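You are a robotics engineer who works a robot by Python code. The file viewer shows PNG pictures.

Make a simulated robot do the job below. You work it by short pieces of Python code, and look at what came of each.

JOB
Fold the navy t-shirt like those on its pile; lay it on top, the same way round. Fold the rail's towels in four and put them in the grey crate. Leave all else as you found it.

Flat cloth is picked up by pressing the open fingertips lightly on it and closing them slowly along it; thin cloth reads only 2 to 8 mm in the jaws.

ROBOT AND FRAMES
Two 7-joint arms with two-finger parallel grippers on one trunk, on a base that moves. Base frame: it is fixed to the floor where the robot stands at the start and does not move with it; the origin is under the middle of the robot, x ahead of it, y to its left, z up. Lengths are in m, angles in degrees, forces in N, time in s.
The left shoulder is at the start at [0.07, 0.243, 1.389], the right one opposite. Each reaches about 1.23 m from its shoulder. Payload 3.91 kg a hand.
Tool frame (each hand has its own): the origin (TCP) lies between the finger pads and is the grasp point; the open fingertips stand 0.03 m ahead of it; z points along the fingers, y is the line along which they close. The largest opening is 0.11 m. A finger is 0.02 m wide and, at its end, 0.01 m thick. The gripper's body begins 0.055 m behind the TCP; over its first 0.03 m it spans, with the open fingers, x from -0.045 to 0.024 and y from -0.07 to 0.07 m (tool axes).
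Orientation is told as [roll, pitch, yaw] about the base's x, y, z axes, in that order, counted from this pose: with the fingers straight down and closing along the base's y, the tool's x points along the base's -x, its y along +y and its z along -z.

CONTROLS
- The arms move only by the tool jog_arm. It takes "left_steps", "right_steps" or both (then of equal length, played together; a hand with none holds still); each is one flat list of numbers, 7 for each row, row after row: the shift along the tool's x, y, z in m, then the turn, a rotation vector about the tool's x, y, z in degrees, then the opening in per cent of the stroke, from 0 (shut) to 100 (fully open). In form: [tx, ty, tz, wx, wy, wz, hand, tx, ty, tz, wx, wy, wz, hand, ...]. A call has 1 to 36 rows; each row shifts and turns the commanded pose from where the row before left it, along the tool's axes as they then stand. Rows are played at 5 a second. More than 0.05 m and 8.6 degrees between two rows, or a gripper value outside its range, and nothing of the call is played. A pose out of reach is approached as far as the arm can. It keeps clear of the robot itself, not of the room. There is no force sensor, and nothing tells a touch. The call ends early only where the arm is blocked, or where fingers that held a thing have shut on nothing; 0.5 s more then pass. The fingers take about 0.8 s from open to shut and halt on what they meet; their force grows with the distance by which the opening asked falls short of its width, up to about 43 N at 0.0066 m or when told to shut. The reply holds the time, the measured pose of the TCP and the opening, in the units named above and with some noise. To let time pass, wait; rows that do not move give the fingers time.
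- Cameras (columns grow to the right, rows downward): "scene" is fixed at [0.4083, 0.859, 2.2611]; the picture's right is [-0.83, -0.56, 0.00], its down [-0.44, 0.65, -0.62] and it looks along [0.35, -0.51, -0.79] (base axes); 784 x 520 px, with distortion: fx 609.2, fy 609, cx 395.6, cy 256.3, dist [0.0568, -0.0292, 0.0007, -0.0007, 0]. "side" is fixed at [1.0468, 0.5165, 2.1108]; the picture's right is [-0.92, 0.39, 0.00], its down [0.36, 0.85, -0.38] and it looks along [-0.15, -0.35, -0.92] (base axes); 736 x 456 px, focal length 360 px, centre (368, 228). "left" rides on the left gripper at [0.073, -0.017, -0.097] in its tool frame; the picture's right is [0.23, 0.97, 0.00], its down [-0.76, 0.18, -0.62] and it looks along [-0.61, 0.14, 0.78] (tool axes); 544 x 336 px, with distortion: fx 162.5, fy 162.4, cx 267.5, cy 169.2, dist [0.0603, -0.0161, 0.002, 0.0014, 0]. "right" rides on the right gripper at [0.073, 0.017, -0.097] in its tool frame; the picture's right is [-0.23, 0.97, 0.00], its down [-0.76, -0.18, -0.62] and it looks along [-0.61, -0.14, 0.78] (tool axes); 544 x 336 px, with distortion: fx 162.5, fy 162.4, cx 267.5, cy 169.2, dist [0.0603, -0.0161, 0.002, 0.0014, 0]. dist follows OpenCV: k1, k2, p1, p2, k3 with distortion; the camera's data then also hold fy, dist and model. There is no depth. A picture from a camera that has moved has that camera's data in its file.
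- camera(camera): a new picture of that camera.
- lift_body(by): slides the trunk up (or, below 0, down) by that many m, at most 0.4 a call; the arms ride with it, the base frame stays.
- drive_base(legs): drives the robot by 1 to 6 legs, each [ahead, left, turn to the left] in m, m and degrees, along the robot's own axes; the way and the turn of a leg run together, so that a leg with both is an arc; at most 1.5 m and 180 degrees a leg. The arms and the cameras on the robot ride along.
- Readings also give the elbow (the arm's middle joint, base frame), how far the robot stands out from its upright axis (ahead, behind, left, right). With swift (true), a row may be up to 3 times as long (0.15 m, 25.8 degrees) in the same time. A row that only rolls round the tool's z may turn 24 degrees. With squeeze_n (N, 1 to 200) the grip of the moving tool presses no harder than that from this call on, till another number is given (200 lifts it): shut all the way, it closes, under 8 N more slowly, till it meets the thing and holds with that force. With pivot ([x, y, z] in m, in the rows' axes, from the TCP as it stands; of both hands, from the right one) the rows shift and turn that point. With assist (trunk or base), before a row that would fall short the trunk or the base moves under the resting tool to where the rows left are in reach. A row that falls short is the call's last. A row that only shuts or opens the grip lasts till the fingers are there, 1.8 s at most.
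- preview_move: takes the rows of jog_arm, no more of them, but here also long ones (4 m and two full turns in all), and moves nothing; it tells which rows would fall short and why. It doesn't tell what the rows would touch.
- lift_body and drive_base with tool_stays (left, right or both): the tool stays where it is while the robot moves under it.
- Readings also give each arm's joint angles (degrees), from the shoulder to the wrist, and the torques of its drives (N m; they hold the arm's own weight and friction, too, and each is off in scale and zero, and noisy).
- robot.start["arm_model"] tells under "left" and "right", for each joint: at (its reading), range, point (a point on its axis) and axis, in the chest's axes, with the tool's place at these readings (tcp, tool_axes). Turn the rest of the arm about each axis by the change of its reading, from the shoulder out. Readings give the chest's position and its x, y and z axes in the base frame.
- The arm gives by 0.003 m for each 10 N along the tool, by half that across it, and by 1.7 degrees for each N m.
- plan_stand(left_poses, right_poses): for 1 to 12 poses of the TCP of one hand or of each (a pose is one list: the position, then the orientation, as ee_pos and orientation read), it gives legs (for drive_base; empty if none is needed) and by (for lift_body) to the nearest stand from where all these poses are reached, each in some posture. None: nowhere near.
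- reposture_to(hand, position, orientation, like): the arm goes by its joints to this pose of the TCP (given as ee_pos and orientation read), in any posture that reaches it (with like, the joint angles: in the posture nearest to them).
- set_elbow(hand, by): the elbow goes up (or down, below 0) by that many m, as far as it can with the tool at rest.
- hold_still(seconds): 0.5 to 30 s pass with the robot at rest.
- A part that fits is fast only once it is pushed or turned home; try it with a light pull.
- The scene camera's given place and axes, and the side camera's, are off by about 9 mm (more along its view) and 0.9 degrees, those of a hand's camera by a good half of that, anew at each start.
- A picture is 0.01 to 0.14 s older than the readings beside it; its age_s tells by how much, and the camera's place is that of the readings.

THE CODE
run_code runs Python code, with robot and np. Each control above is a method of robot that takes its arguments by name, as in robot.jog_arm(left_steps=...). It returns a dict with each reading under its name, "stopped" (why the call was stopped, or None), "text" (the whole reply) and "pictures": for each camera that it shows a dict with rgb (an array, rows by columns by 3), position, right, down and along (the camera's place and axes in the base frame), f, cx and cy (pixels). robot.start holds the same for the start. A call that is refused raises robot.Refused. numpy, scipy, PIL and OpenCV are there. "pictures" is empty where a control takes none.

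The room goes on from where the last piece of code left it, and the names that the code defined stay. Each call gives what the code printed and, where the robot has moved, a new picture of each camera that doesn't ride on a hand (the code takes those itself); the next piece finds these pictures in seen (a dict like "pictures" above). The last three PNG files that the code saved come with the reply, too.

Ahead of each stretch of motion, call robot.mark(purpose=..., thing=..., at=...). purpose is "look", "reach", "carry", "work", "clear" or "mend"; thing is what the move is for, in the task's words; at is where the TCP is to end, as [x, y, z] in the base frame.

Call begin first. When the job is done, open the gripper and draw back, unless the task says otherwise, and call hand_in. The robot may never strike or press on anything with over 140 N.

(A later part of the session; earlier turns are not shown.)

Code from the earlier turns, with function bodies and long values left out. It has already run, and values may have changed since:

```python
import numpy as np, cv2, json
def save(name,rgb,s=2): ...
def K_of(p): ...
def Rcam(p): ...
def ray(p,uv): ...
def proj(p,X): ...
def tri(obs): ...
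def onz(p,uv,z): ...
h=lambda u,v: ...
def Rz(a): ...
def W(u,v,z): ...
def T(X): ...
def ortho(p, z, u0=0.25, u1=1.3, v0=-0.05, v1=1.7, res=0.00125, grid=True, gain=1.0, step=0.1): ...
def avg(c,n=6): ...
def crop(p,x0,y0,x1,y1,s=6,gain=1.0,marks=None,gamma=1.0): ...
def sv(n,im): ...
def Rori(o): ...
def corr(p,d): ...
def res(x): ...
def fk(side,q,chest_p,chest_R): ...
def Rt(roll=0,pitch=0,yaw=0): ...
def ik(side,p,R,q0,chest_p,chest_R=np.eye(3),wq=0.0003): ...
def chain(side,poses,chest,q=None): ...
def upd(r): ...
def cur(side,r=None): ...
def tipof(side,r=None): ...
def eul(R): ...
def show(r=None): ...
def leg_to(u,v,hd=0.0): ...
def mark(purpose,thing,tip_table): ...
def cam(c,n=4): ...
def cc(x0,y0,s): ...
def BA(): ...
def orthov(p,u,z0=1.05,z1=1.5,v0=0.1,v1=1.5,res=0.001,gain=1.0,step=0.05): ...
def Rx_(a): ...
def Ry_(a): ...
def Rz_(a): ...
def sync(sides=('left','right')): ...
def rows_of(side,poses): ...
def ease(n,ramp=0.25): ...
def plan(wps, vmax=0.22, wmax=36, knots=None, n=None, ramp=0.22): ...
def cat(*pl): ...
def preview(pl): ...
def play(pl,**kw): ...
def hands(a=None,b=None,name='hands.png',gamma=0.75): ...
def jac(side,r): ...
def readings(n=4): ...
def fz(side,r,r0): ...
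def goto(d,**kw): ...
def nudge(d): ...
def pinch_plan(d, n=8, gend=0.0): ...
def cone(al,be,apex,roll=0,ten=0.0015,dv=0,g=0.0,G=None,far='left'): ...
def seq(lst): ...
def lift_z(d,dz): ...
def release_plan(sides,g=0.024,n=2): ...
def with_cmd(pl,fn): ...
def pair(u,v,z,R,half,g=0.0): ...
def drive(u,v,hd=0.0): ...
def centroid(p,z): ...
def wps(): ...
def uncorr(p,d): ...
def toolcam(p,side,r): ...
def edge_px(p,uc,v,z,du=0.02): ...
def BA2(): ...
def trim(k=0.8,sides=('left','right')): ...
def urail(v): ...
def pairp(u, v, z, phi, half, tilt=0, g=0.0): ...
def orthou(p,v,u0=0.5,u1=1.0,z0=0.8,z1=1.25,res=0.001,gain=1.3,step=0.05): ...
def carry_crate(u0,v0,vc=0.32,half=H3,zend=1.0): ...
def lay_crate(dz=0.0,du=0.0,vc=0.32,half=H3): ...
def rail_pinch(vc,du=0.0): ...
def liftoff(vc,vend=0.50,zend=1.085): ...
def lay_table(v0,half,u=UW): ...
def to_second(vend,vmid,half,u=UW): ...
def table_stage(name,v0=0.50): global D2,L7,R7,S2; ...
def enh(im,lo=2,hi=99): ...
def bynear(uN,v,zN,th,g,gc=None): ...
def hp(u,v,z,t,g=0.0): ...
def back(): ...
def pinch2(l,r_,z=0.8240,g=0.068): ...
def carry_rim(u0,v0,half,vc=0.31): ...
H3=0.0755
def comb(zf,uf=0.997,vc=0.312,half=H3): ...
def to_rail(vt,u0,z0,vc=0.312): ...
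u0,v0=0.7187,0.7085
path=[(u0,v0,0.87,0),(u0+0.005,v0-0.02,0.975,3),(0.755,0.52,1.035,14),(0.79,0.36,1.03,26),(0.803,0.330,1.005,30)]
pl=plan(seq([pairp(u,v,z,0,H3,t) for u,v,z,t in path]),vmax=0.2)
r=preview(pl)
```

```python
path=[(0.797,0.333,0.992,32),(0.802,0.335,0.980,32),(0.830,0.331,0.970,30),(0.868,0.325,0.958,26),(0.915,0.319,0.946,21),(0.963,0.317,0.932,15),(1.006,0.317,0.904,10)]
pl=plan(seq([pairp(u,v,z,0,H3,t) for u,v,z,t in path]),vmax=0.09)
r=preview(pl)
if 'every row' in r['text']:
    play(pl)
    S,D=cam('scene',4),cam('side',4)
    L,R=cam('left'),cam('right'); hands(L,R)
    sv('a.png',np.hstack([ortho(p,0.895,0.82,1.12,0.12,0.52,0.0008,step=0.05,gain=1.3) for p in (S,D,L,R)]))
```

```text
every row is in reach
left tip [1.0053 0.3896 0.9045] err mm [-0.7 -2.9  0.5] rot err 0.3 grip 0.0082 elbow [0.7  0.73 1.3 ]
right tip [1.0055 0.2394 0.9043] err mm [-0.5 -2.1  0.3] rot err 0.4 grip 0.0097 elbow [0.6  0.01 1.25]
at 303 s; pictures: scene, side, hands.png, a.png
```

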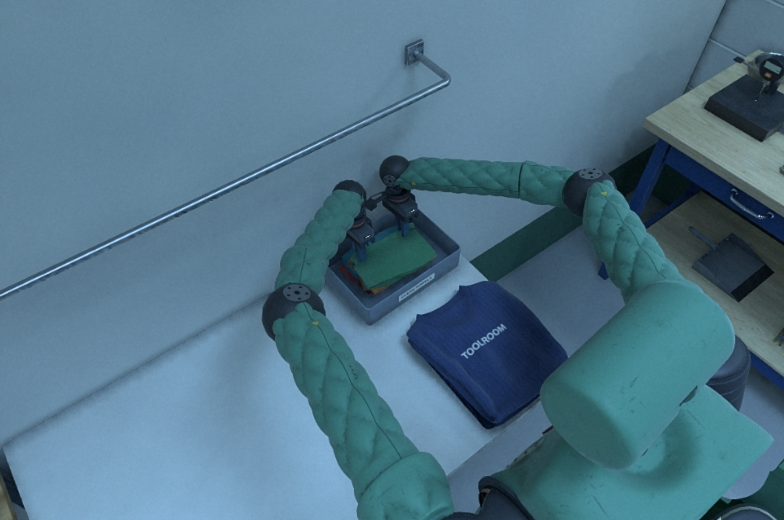

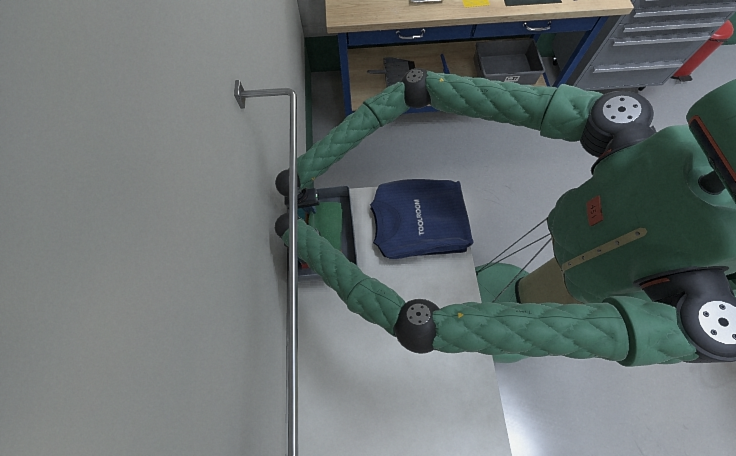

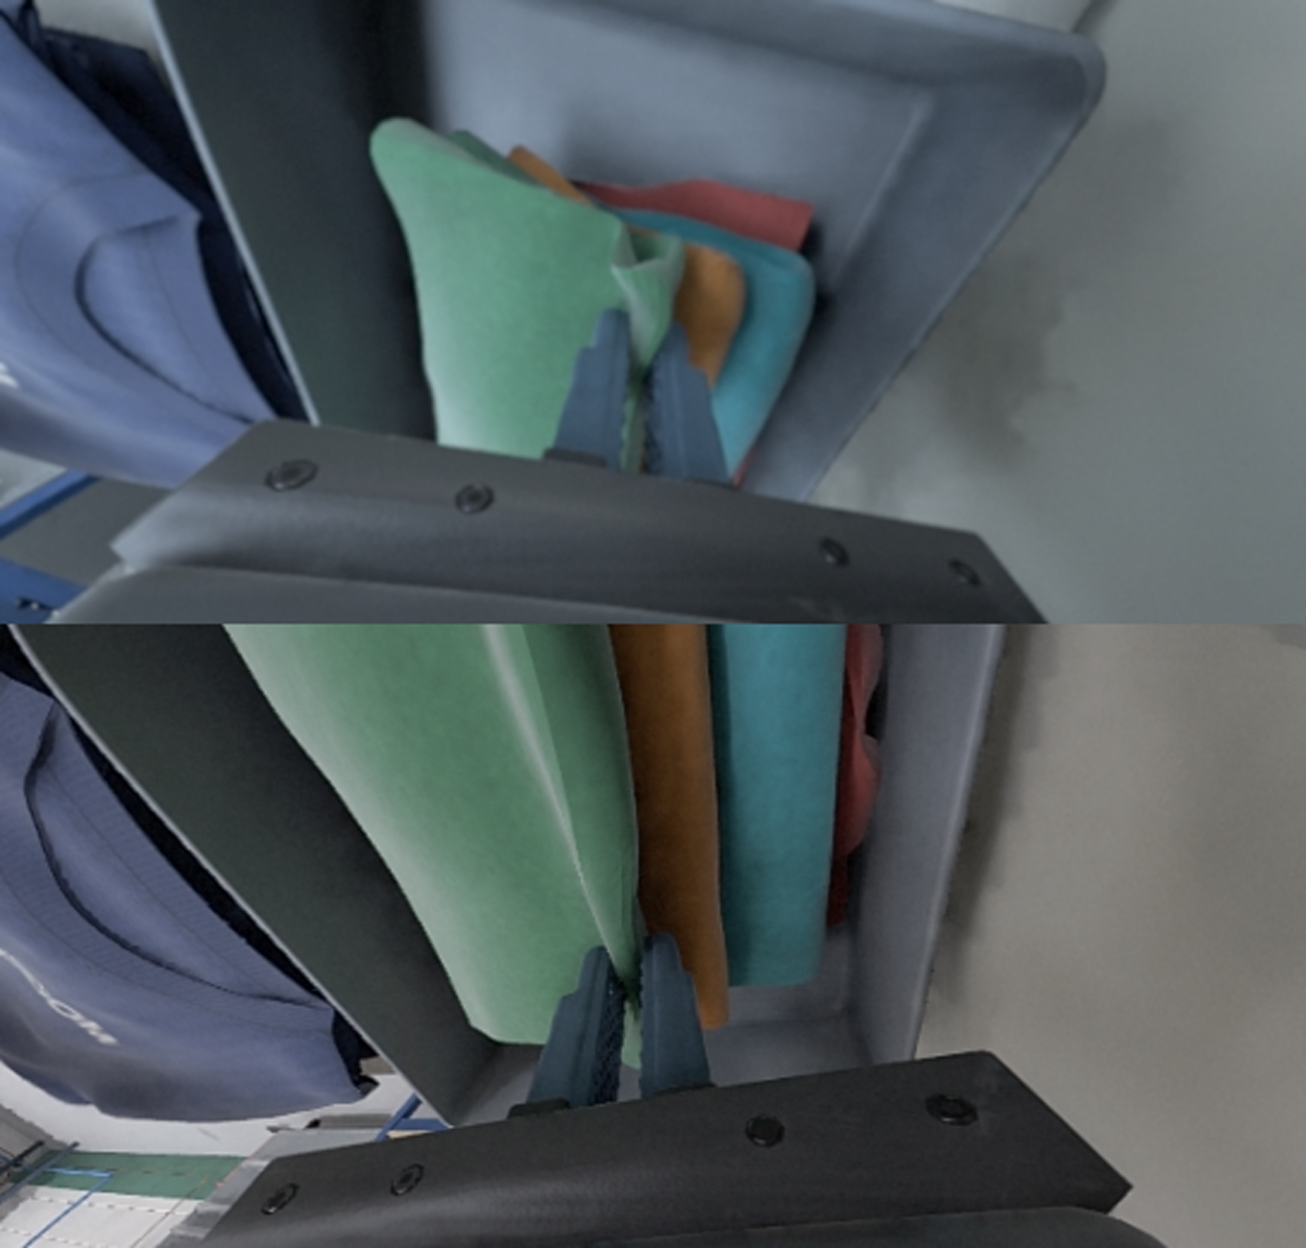

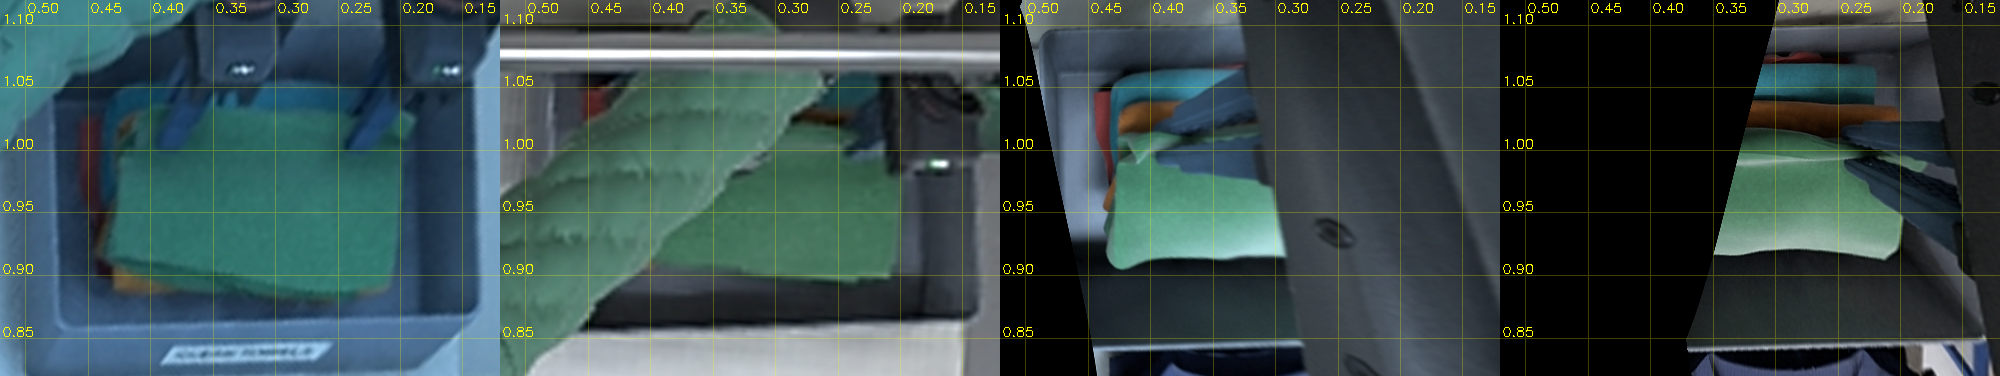

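```python
p1=release_plan(['left','right'],g=0.028,n=3)
pl=with_cmd(p1,lambda:plan(seq([pairp(1.012,0.317,0.955,0,H3,7,0.03),pairp(0.955,0.335,1.02,0,0.08,2,0.05),pairp(0.87,0.375,1.06,0,0.09,0,0.08)]),vmax=0.18))
r=preview(pl)
if 'every row' in r['text']:
    mark('clear','green towel',(0.87,0.375,1.09))
    play(pl)
    S,D=cam('scene',4),cam('side',4)
    L,R=cam('left'),cam('right'); hands(L,R)
    sv('a.png',np.hstack([ortho(p,0.90,0.82,1.12,0.12,0.52,0.0008,step=0.05,gain=1.3) for p in (S,D,L,R)]))
```

```text
every row is in reach
left tip [0.869  0.4656 1.0607] err mm [-1.   0.6  0.7] rot err 0.3 grip 0.08 elbow [0.7  0.91 1.45]
right tip [0.8687 0.2855 1.0602] err mm [-1.3  0.5  0.2] rot err 0.1 grip 0.0796 elbow [ 0.53 -0.09  1.32]
at 307 s; pictures: scene, side, hands.png, a.png
```

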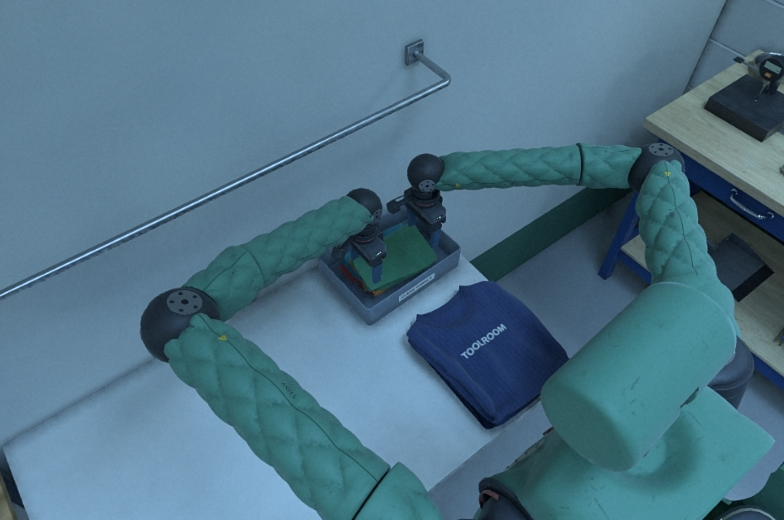

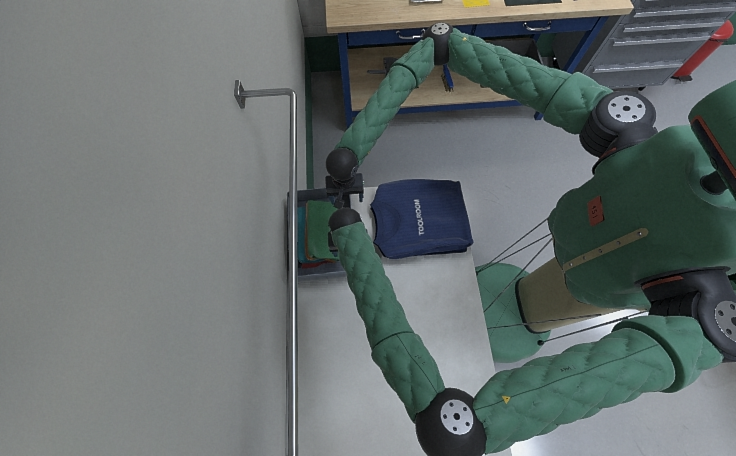

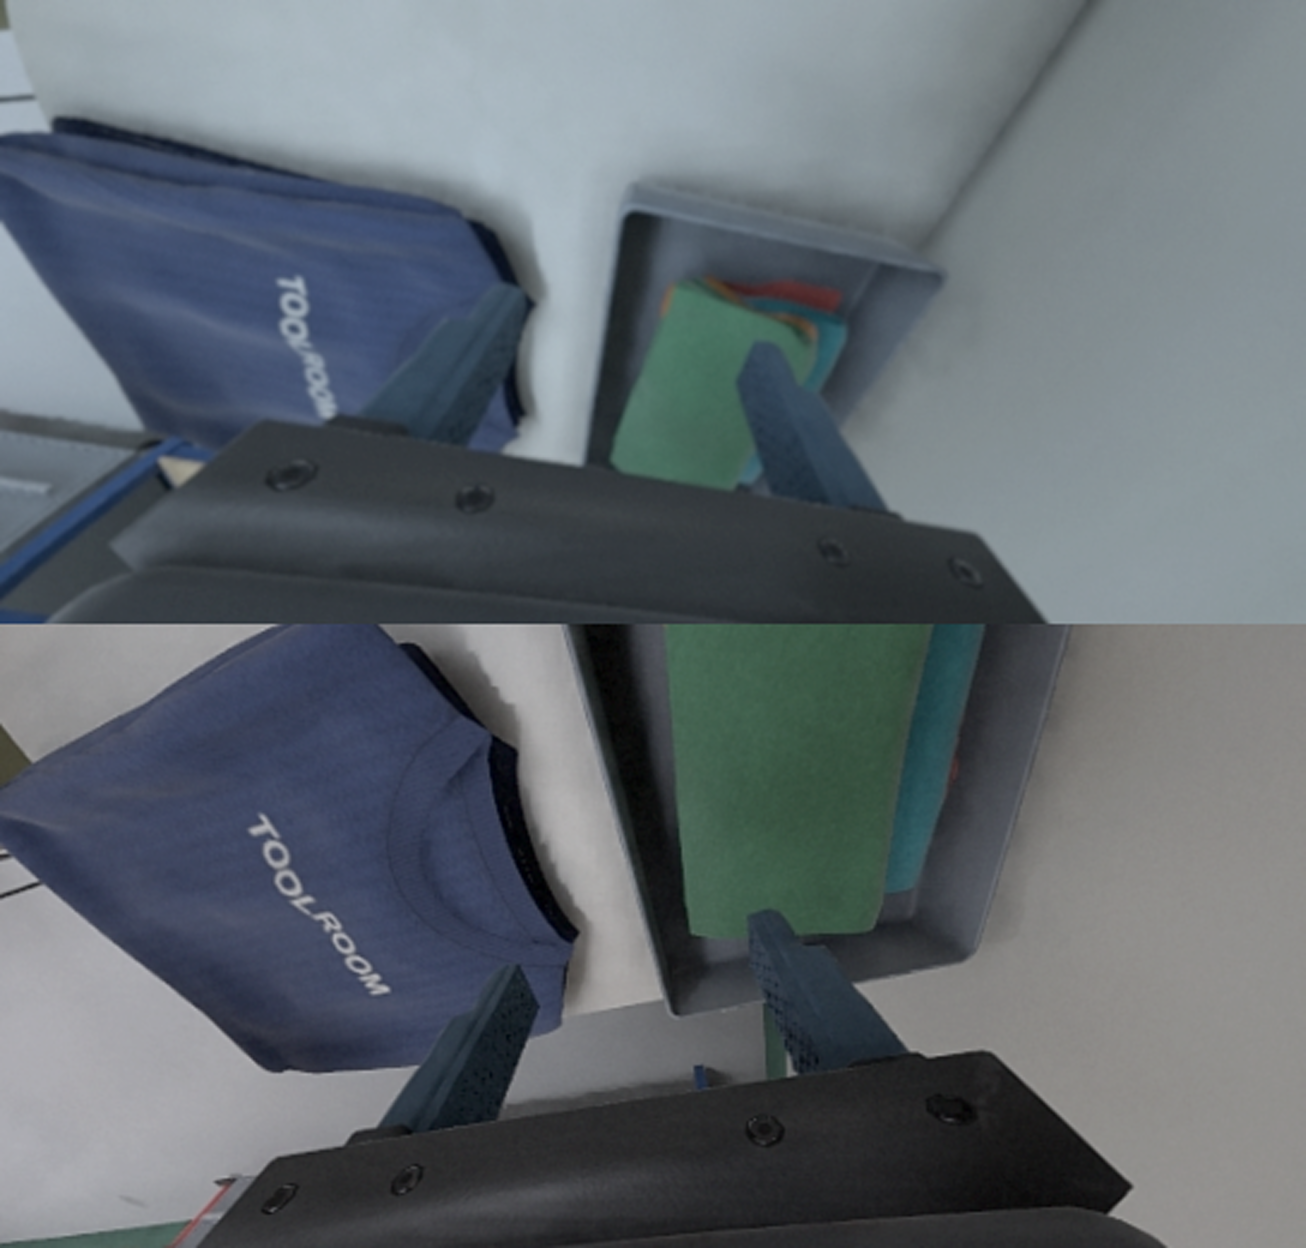

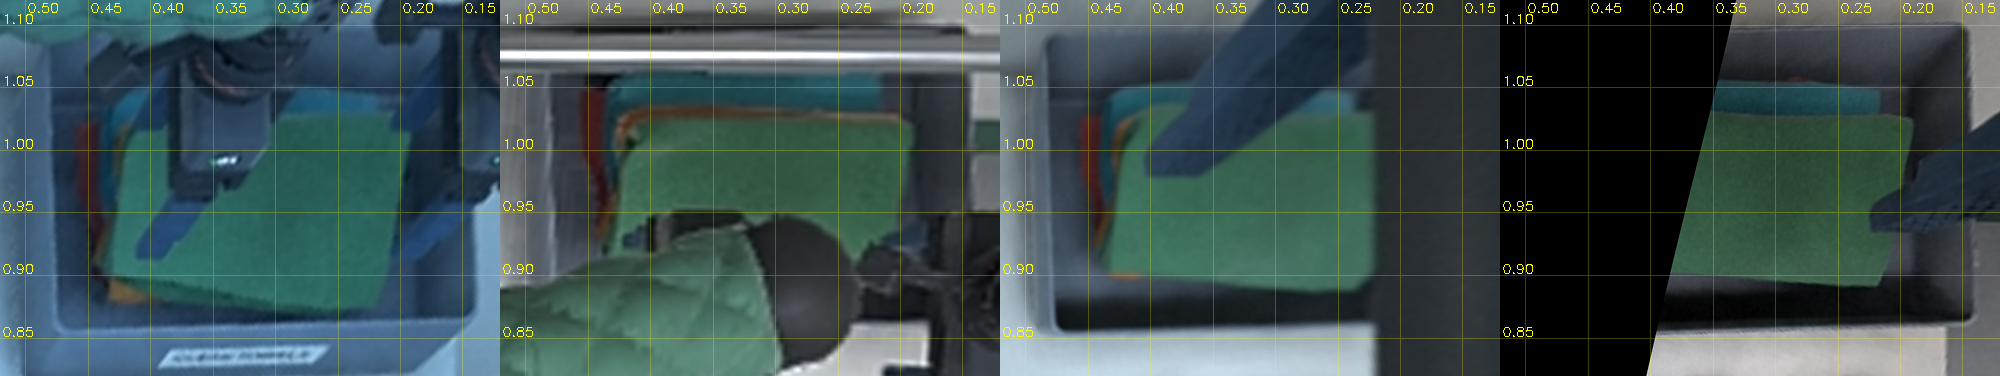

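```python
pl=plan(seq([pairp(0.76,0.53,1.10,0,0.11,0,0.10),pairp(0.64,0.70,1.12,0,0.14,0,0.11)]),vmax=0.2)
r=preview(pl)
if 'every row' in r['text']:
    mark('clear','green towel',(0.64,0.70,1.15))
    play(pl)
    S,D=cam('scene',6),cam('side',6)
    L,R=cam('left'),cam('right')
    sv('a.png',np.hstack([ortho(p,0.885,0.36,1.14,0.05,0.56,0.0009,step=0.05,gain=1.4) for p in (S,D,R)]))
    P0=robot.start['pictures']
    sv('b.png',np.vstack([np.hstack([P0['scene']['rgb'],S['rgb'].astype(np.uint8)]),np.pad(np.hstack([P0['side']['rgb'],D['rgb'].astype(np.uint8)]),((0,0),(0,96),(0,0)))]))
    sv('c.png',np.vstack([cv2.resize(p['rgb'].astype(np.uint8),None,fx=2,fy=2,interpolation=cv2.INTER_CUBIC) for p in (L,R)]))
```

```text
every row is in reach
left tip [0.6392 0.8405 1.1208] err mm [-0.8  0.5  0.8] rot err 0.1 grip 0.108 elbow [0.41 1.27 1.47]
right tip [0.6389 0.5615 1.1196] err mm [-1.1  1.5 -0.4] rot err 0.2 grip 0.1084 elbow [0.65 0.06 1.31]
at 310 s; pictures: scene, side, a.png, b.png, c.png
```

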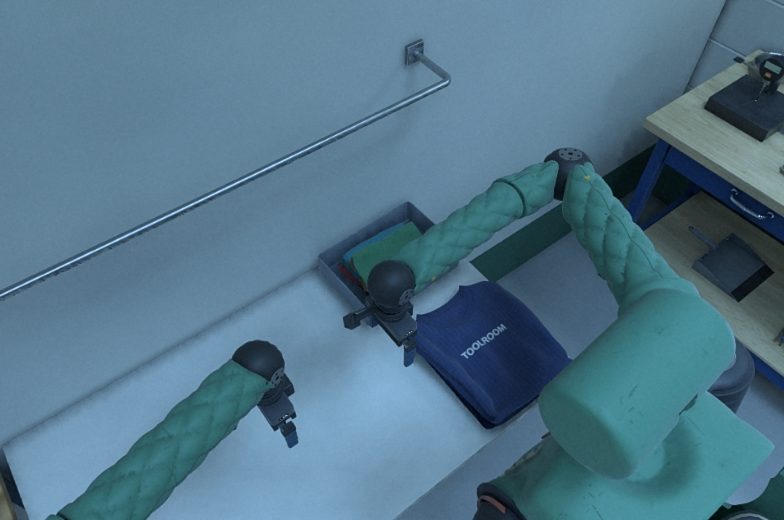

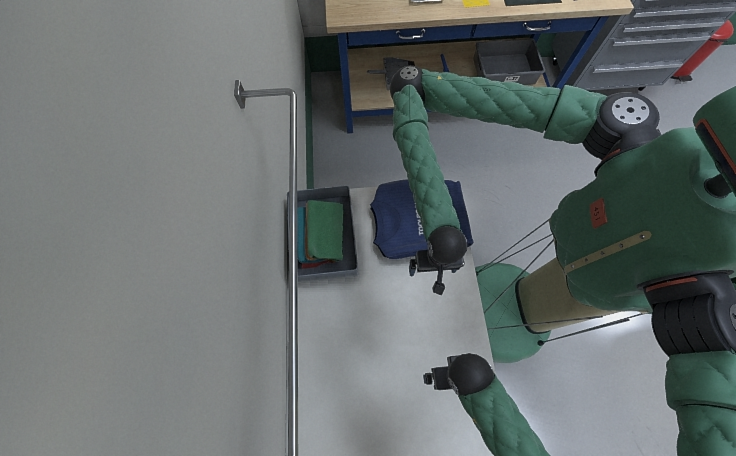

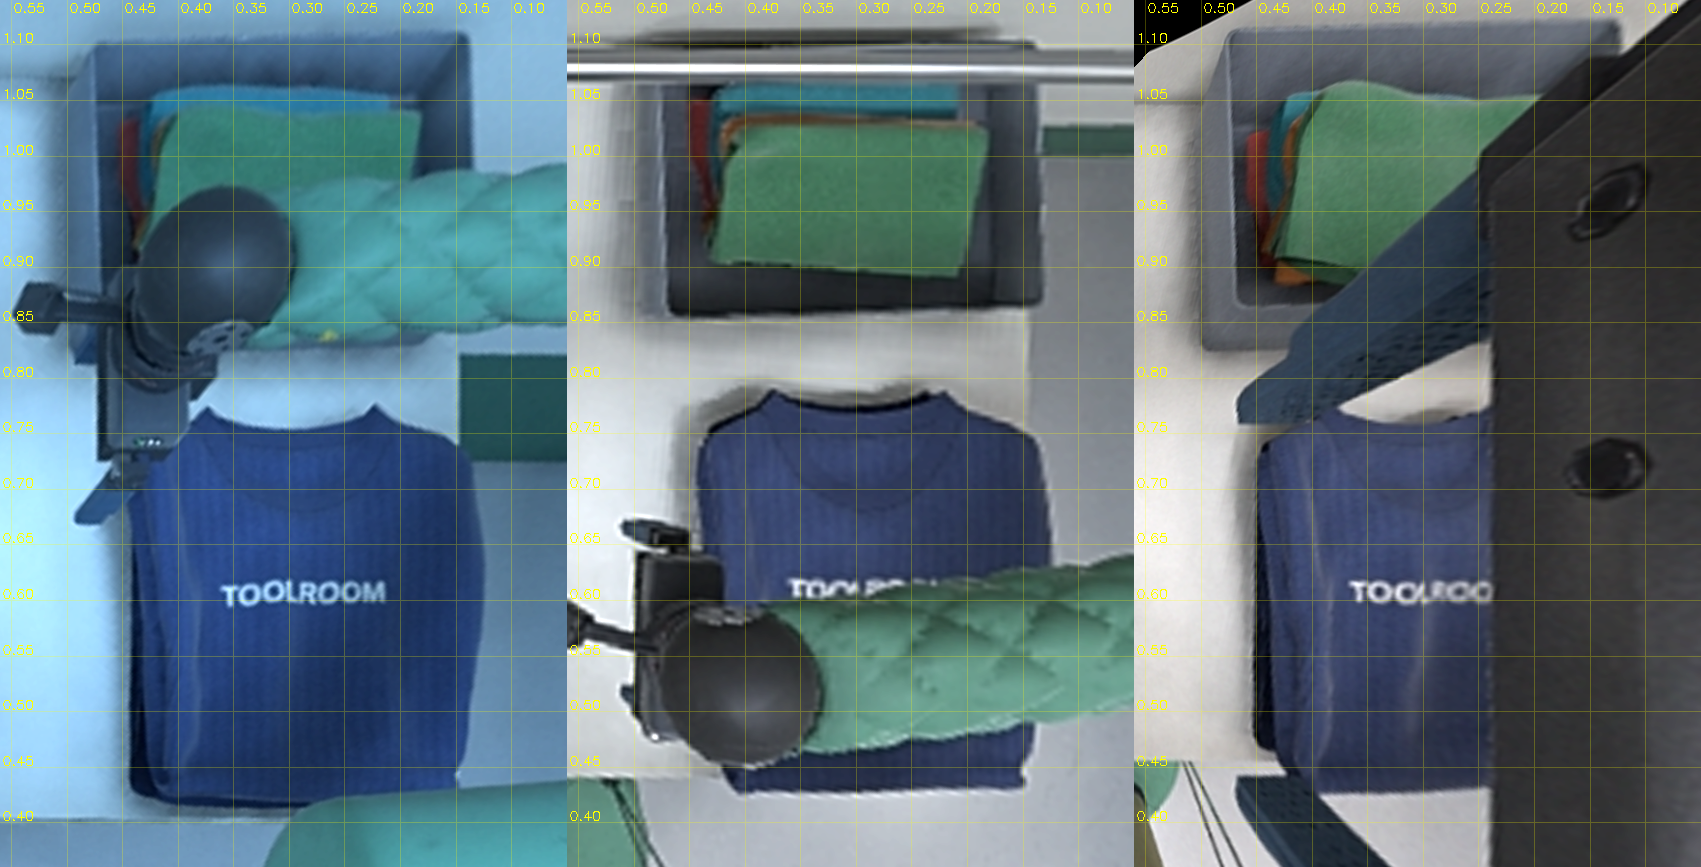

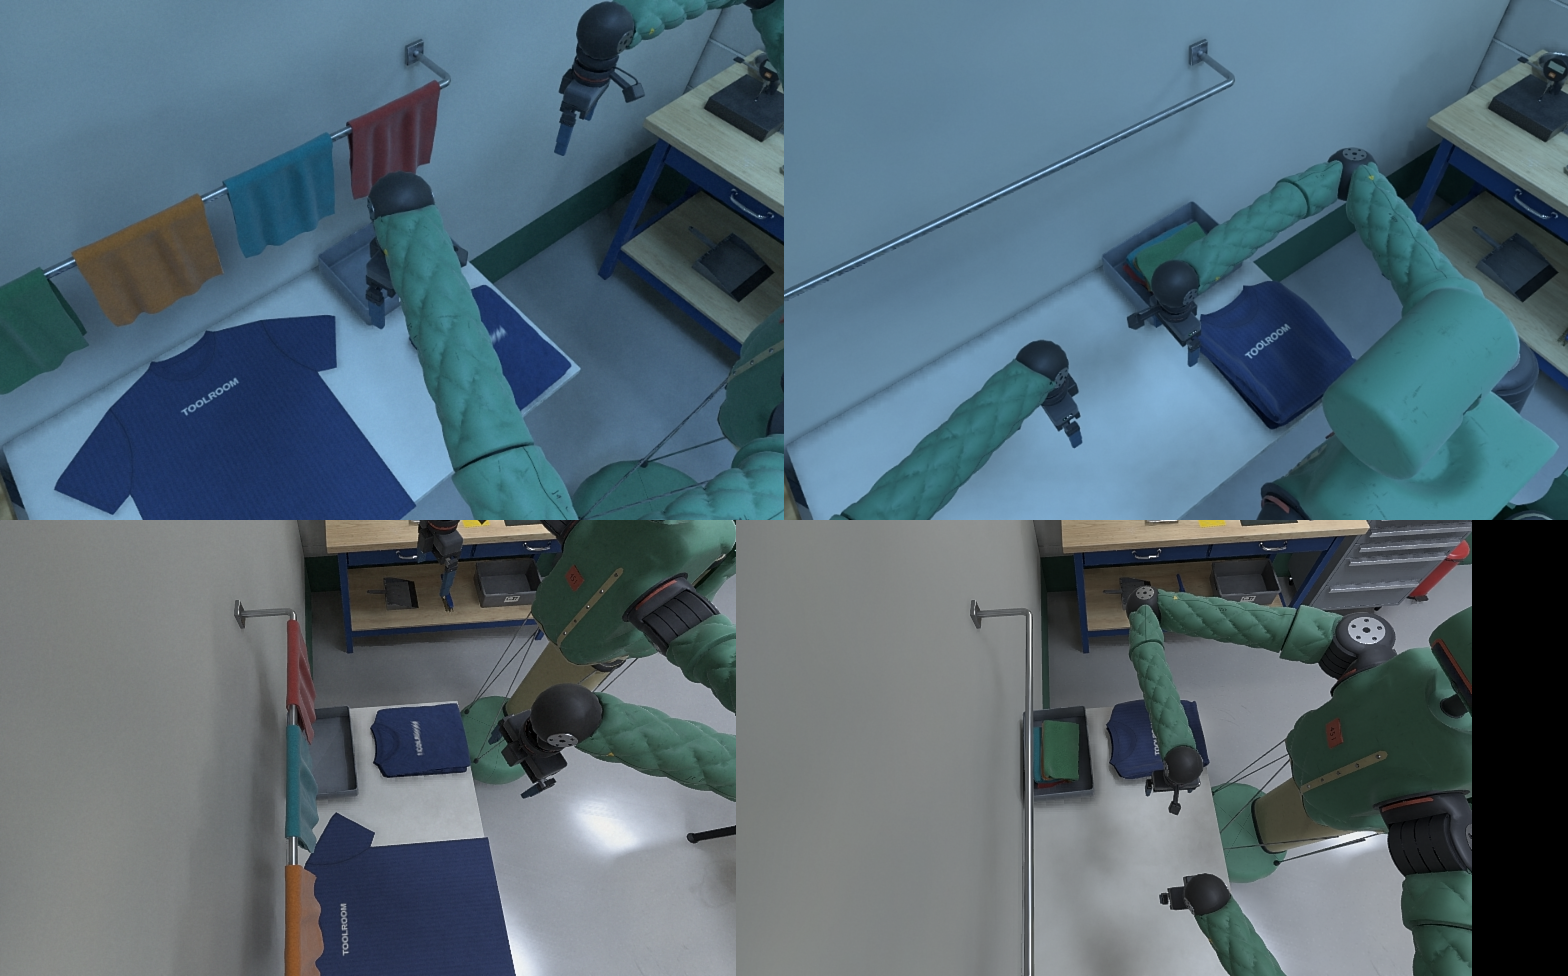

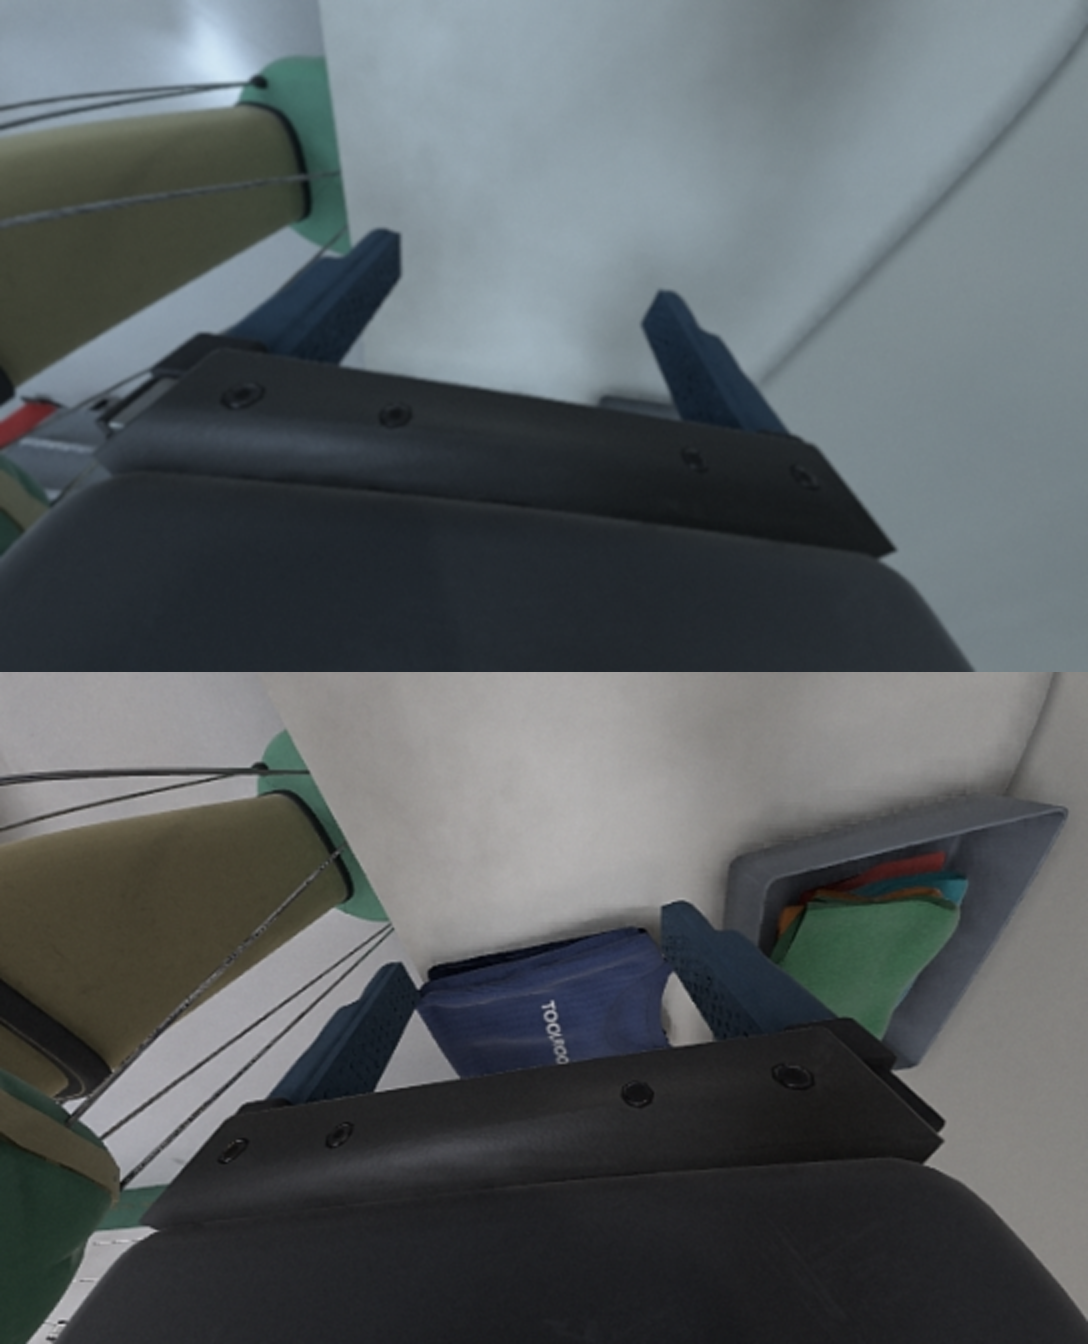

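Request:
hand_in()

```text
Handed in.
```

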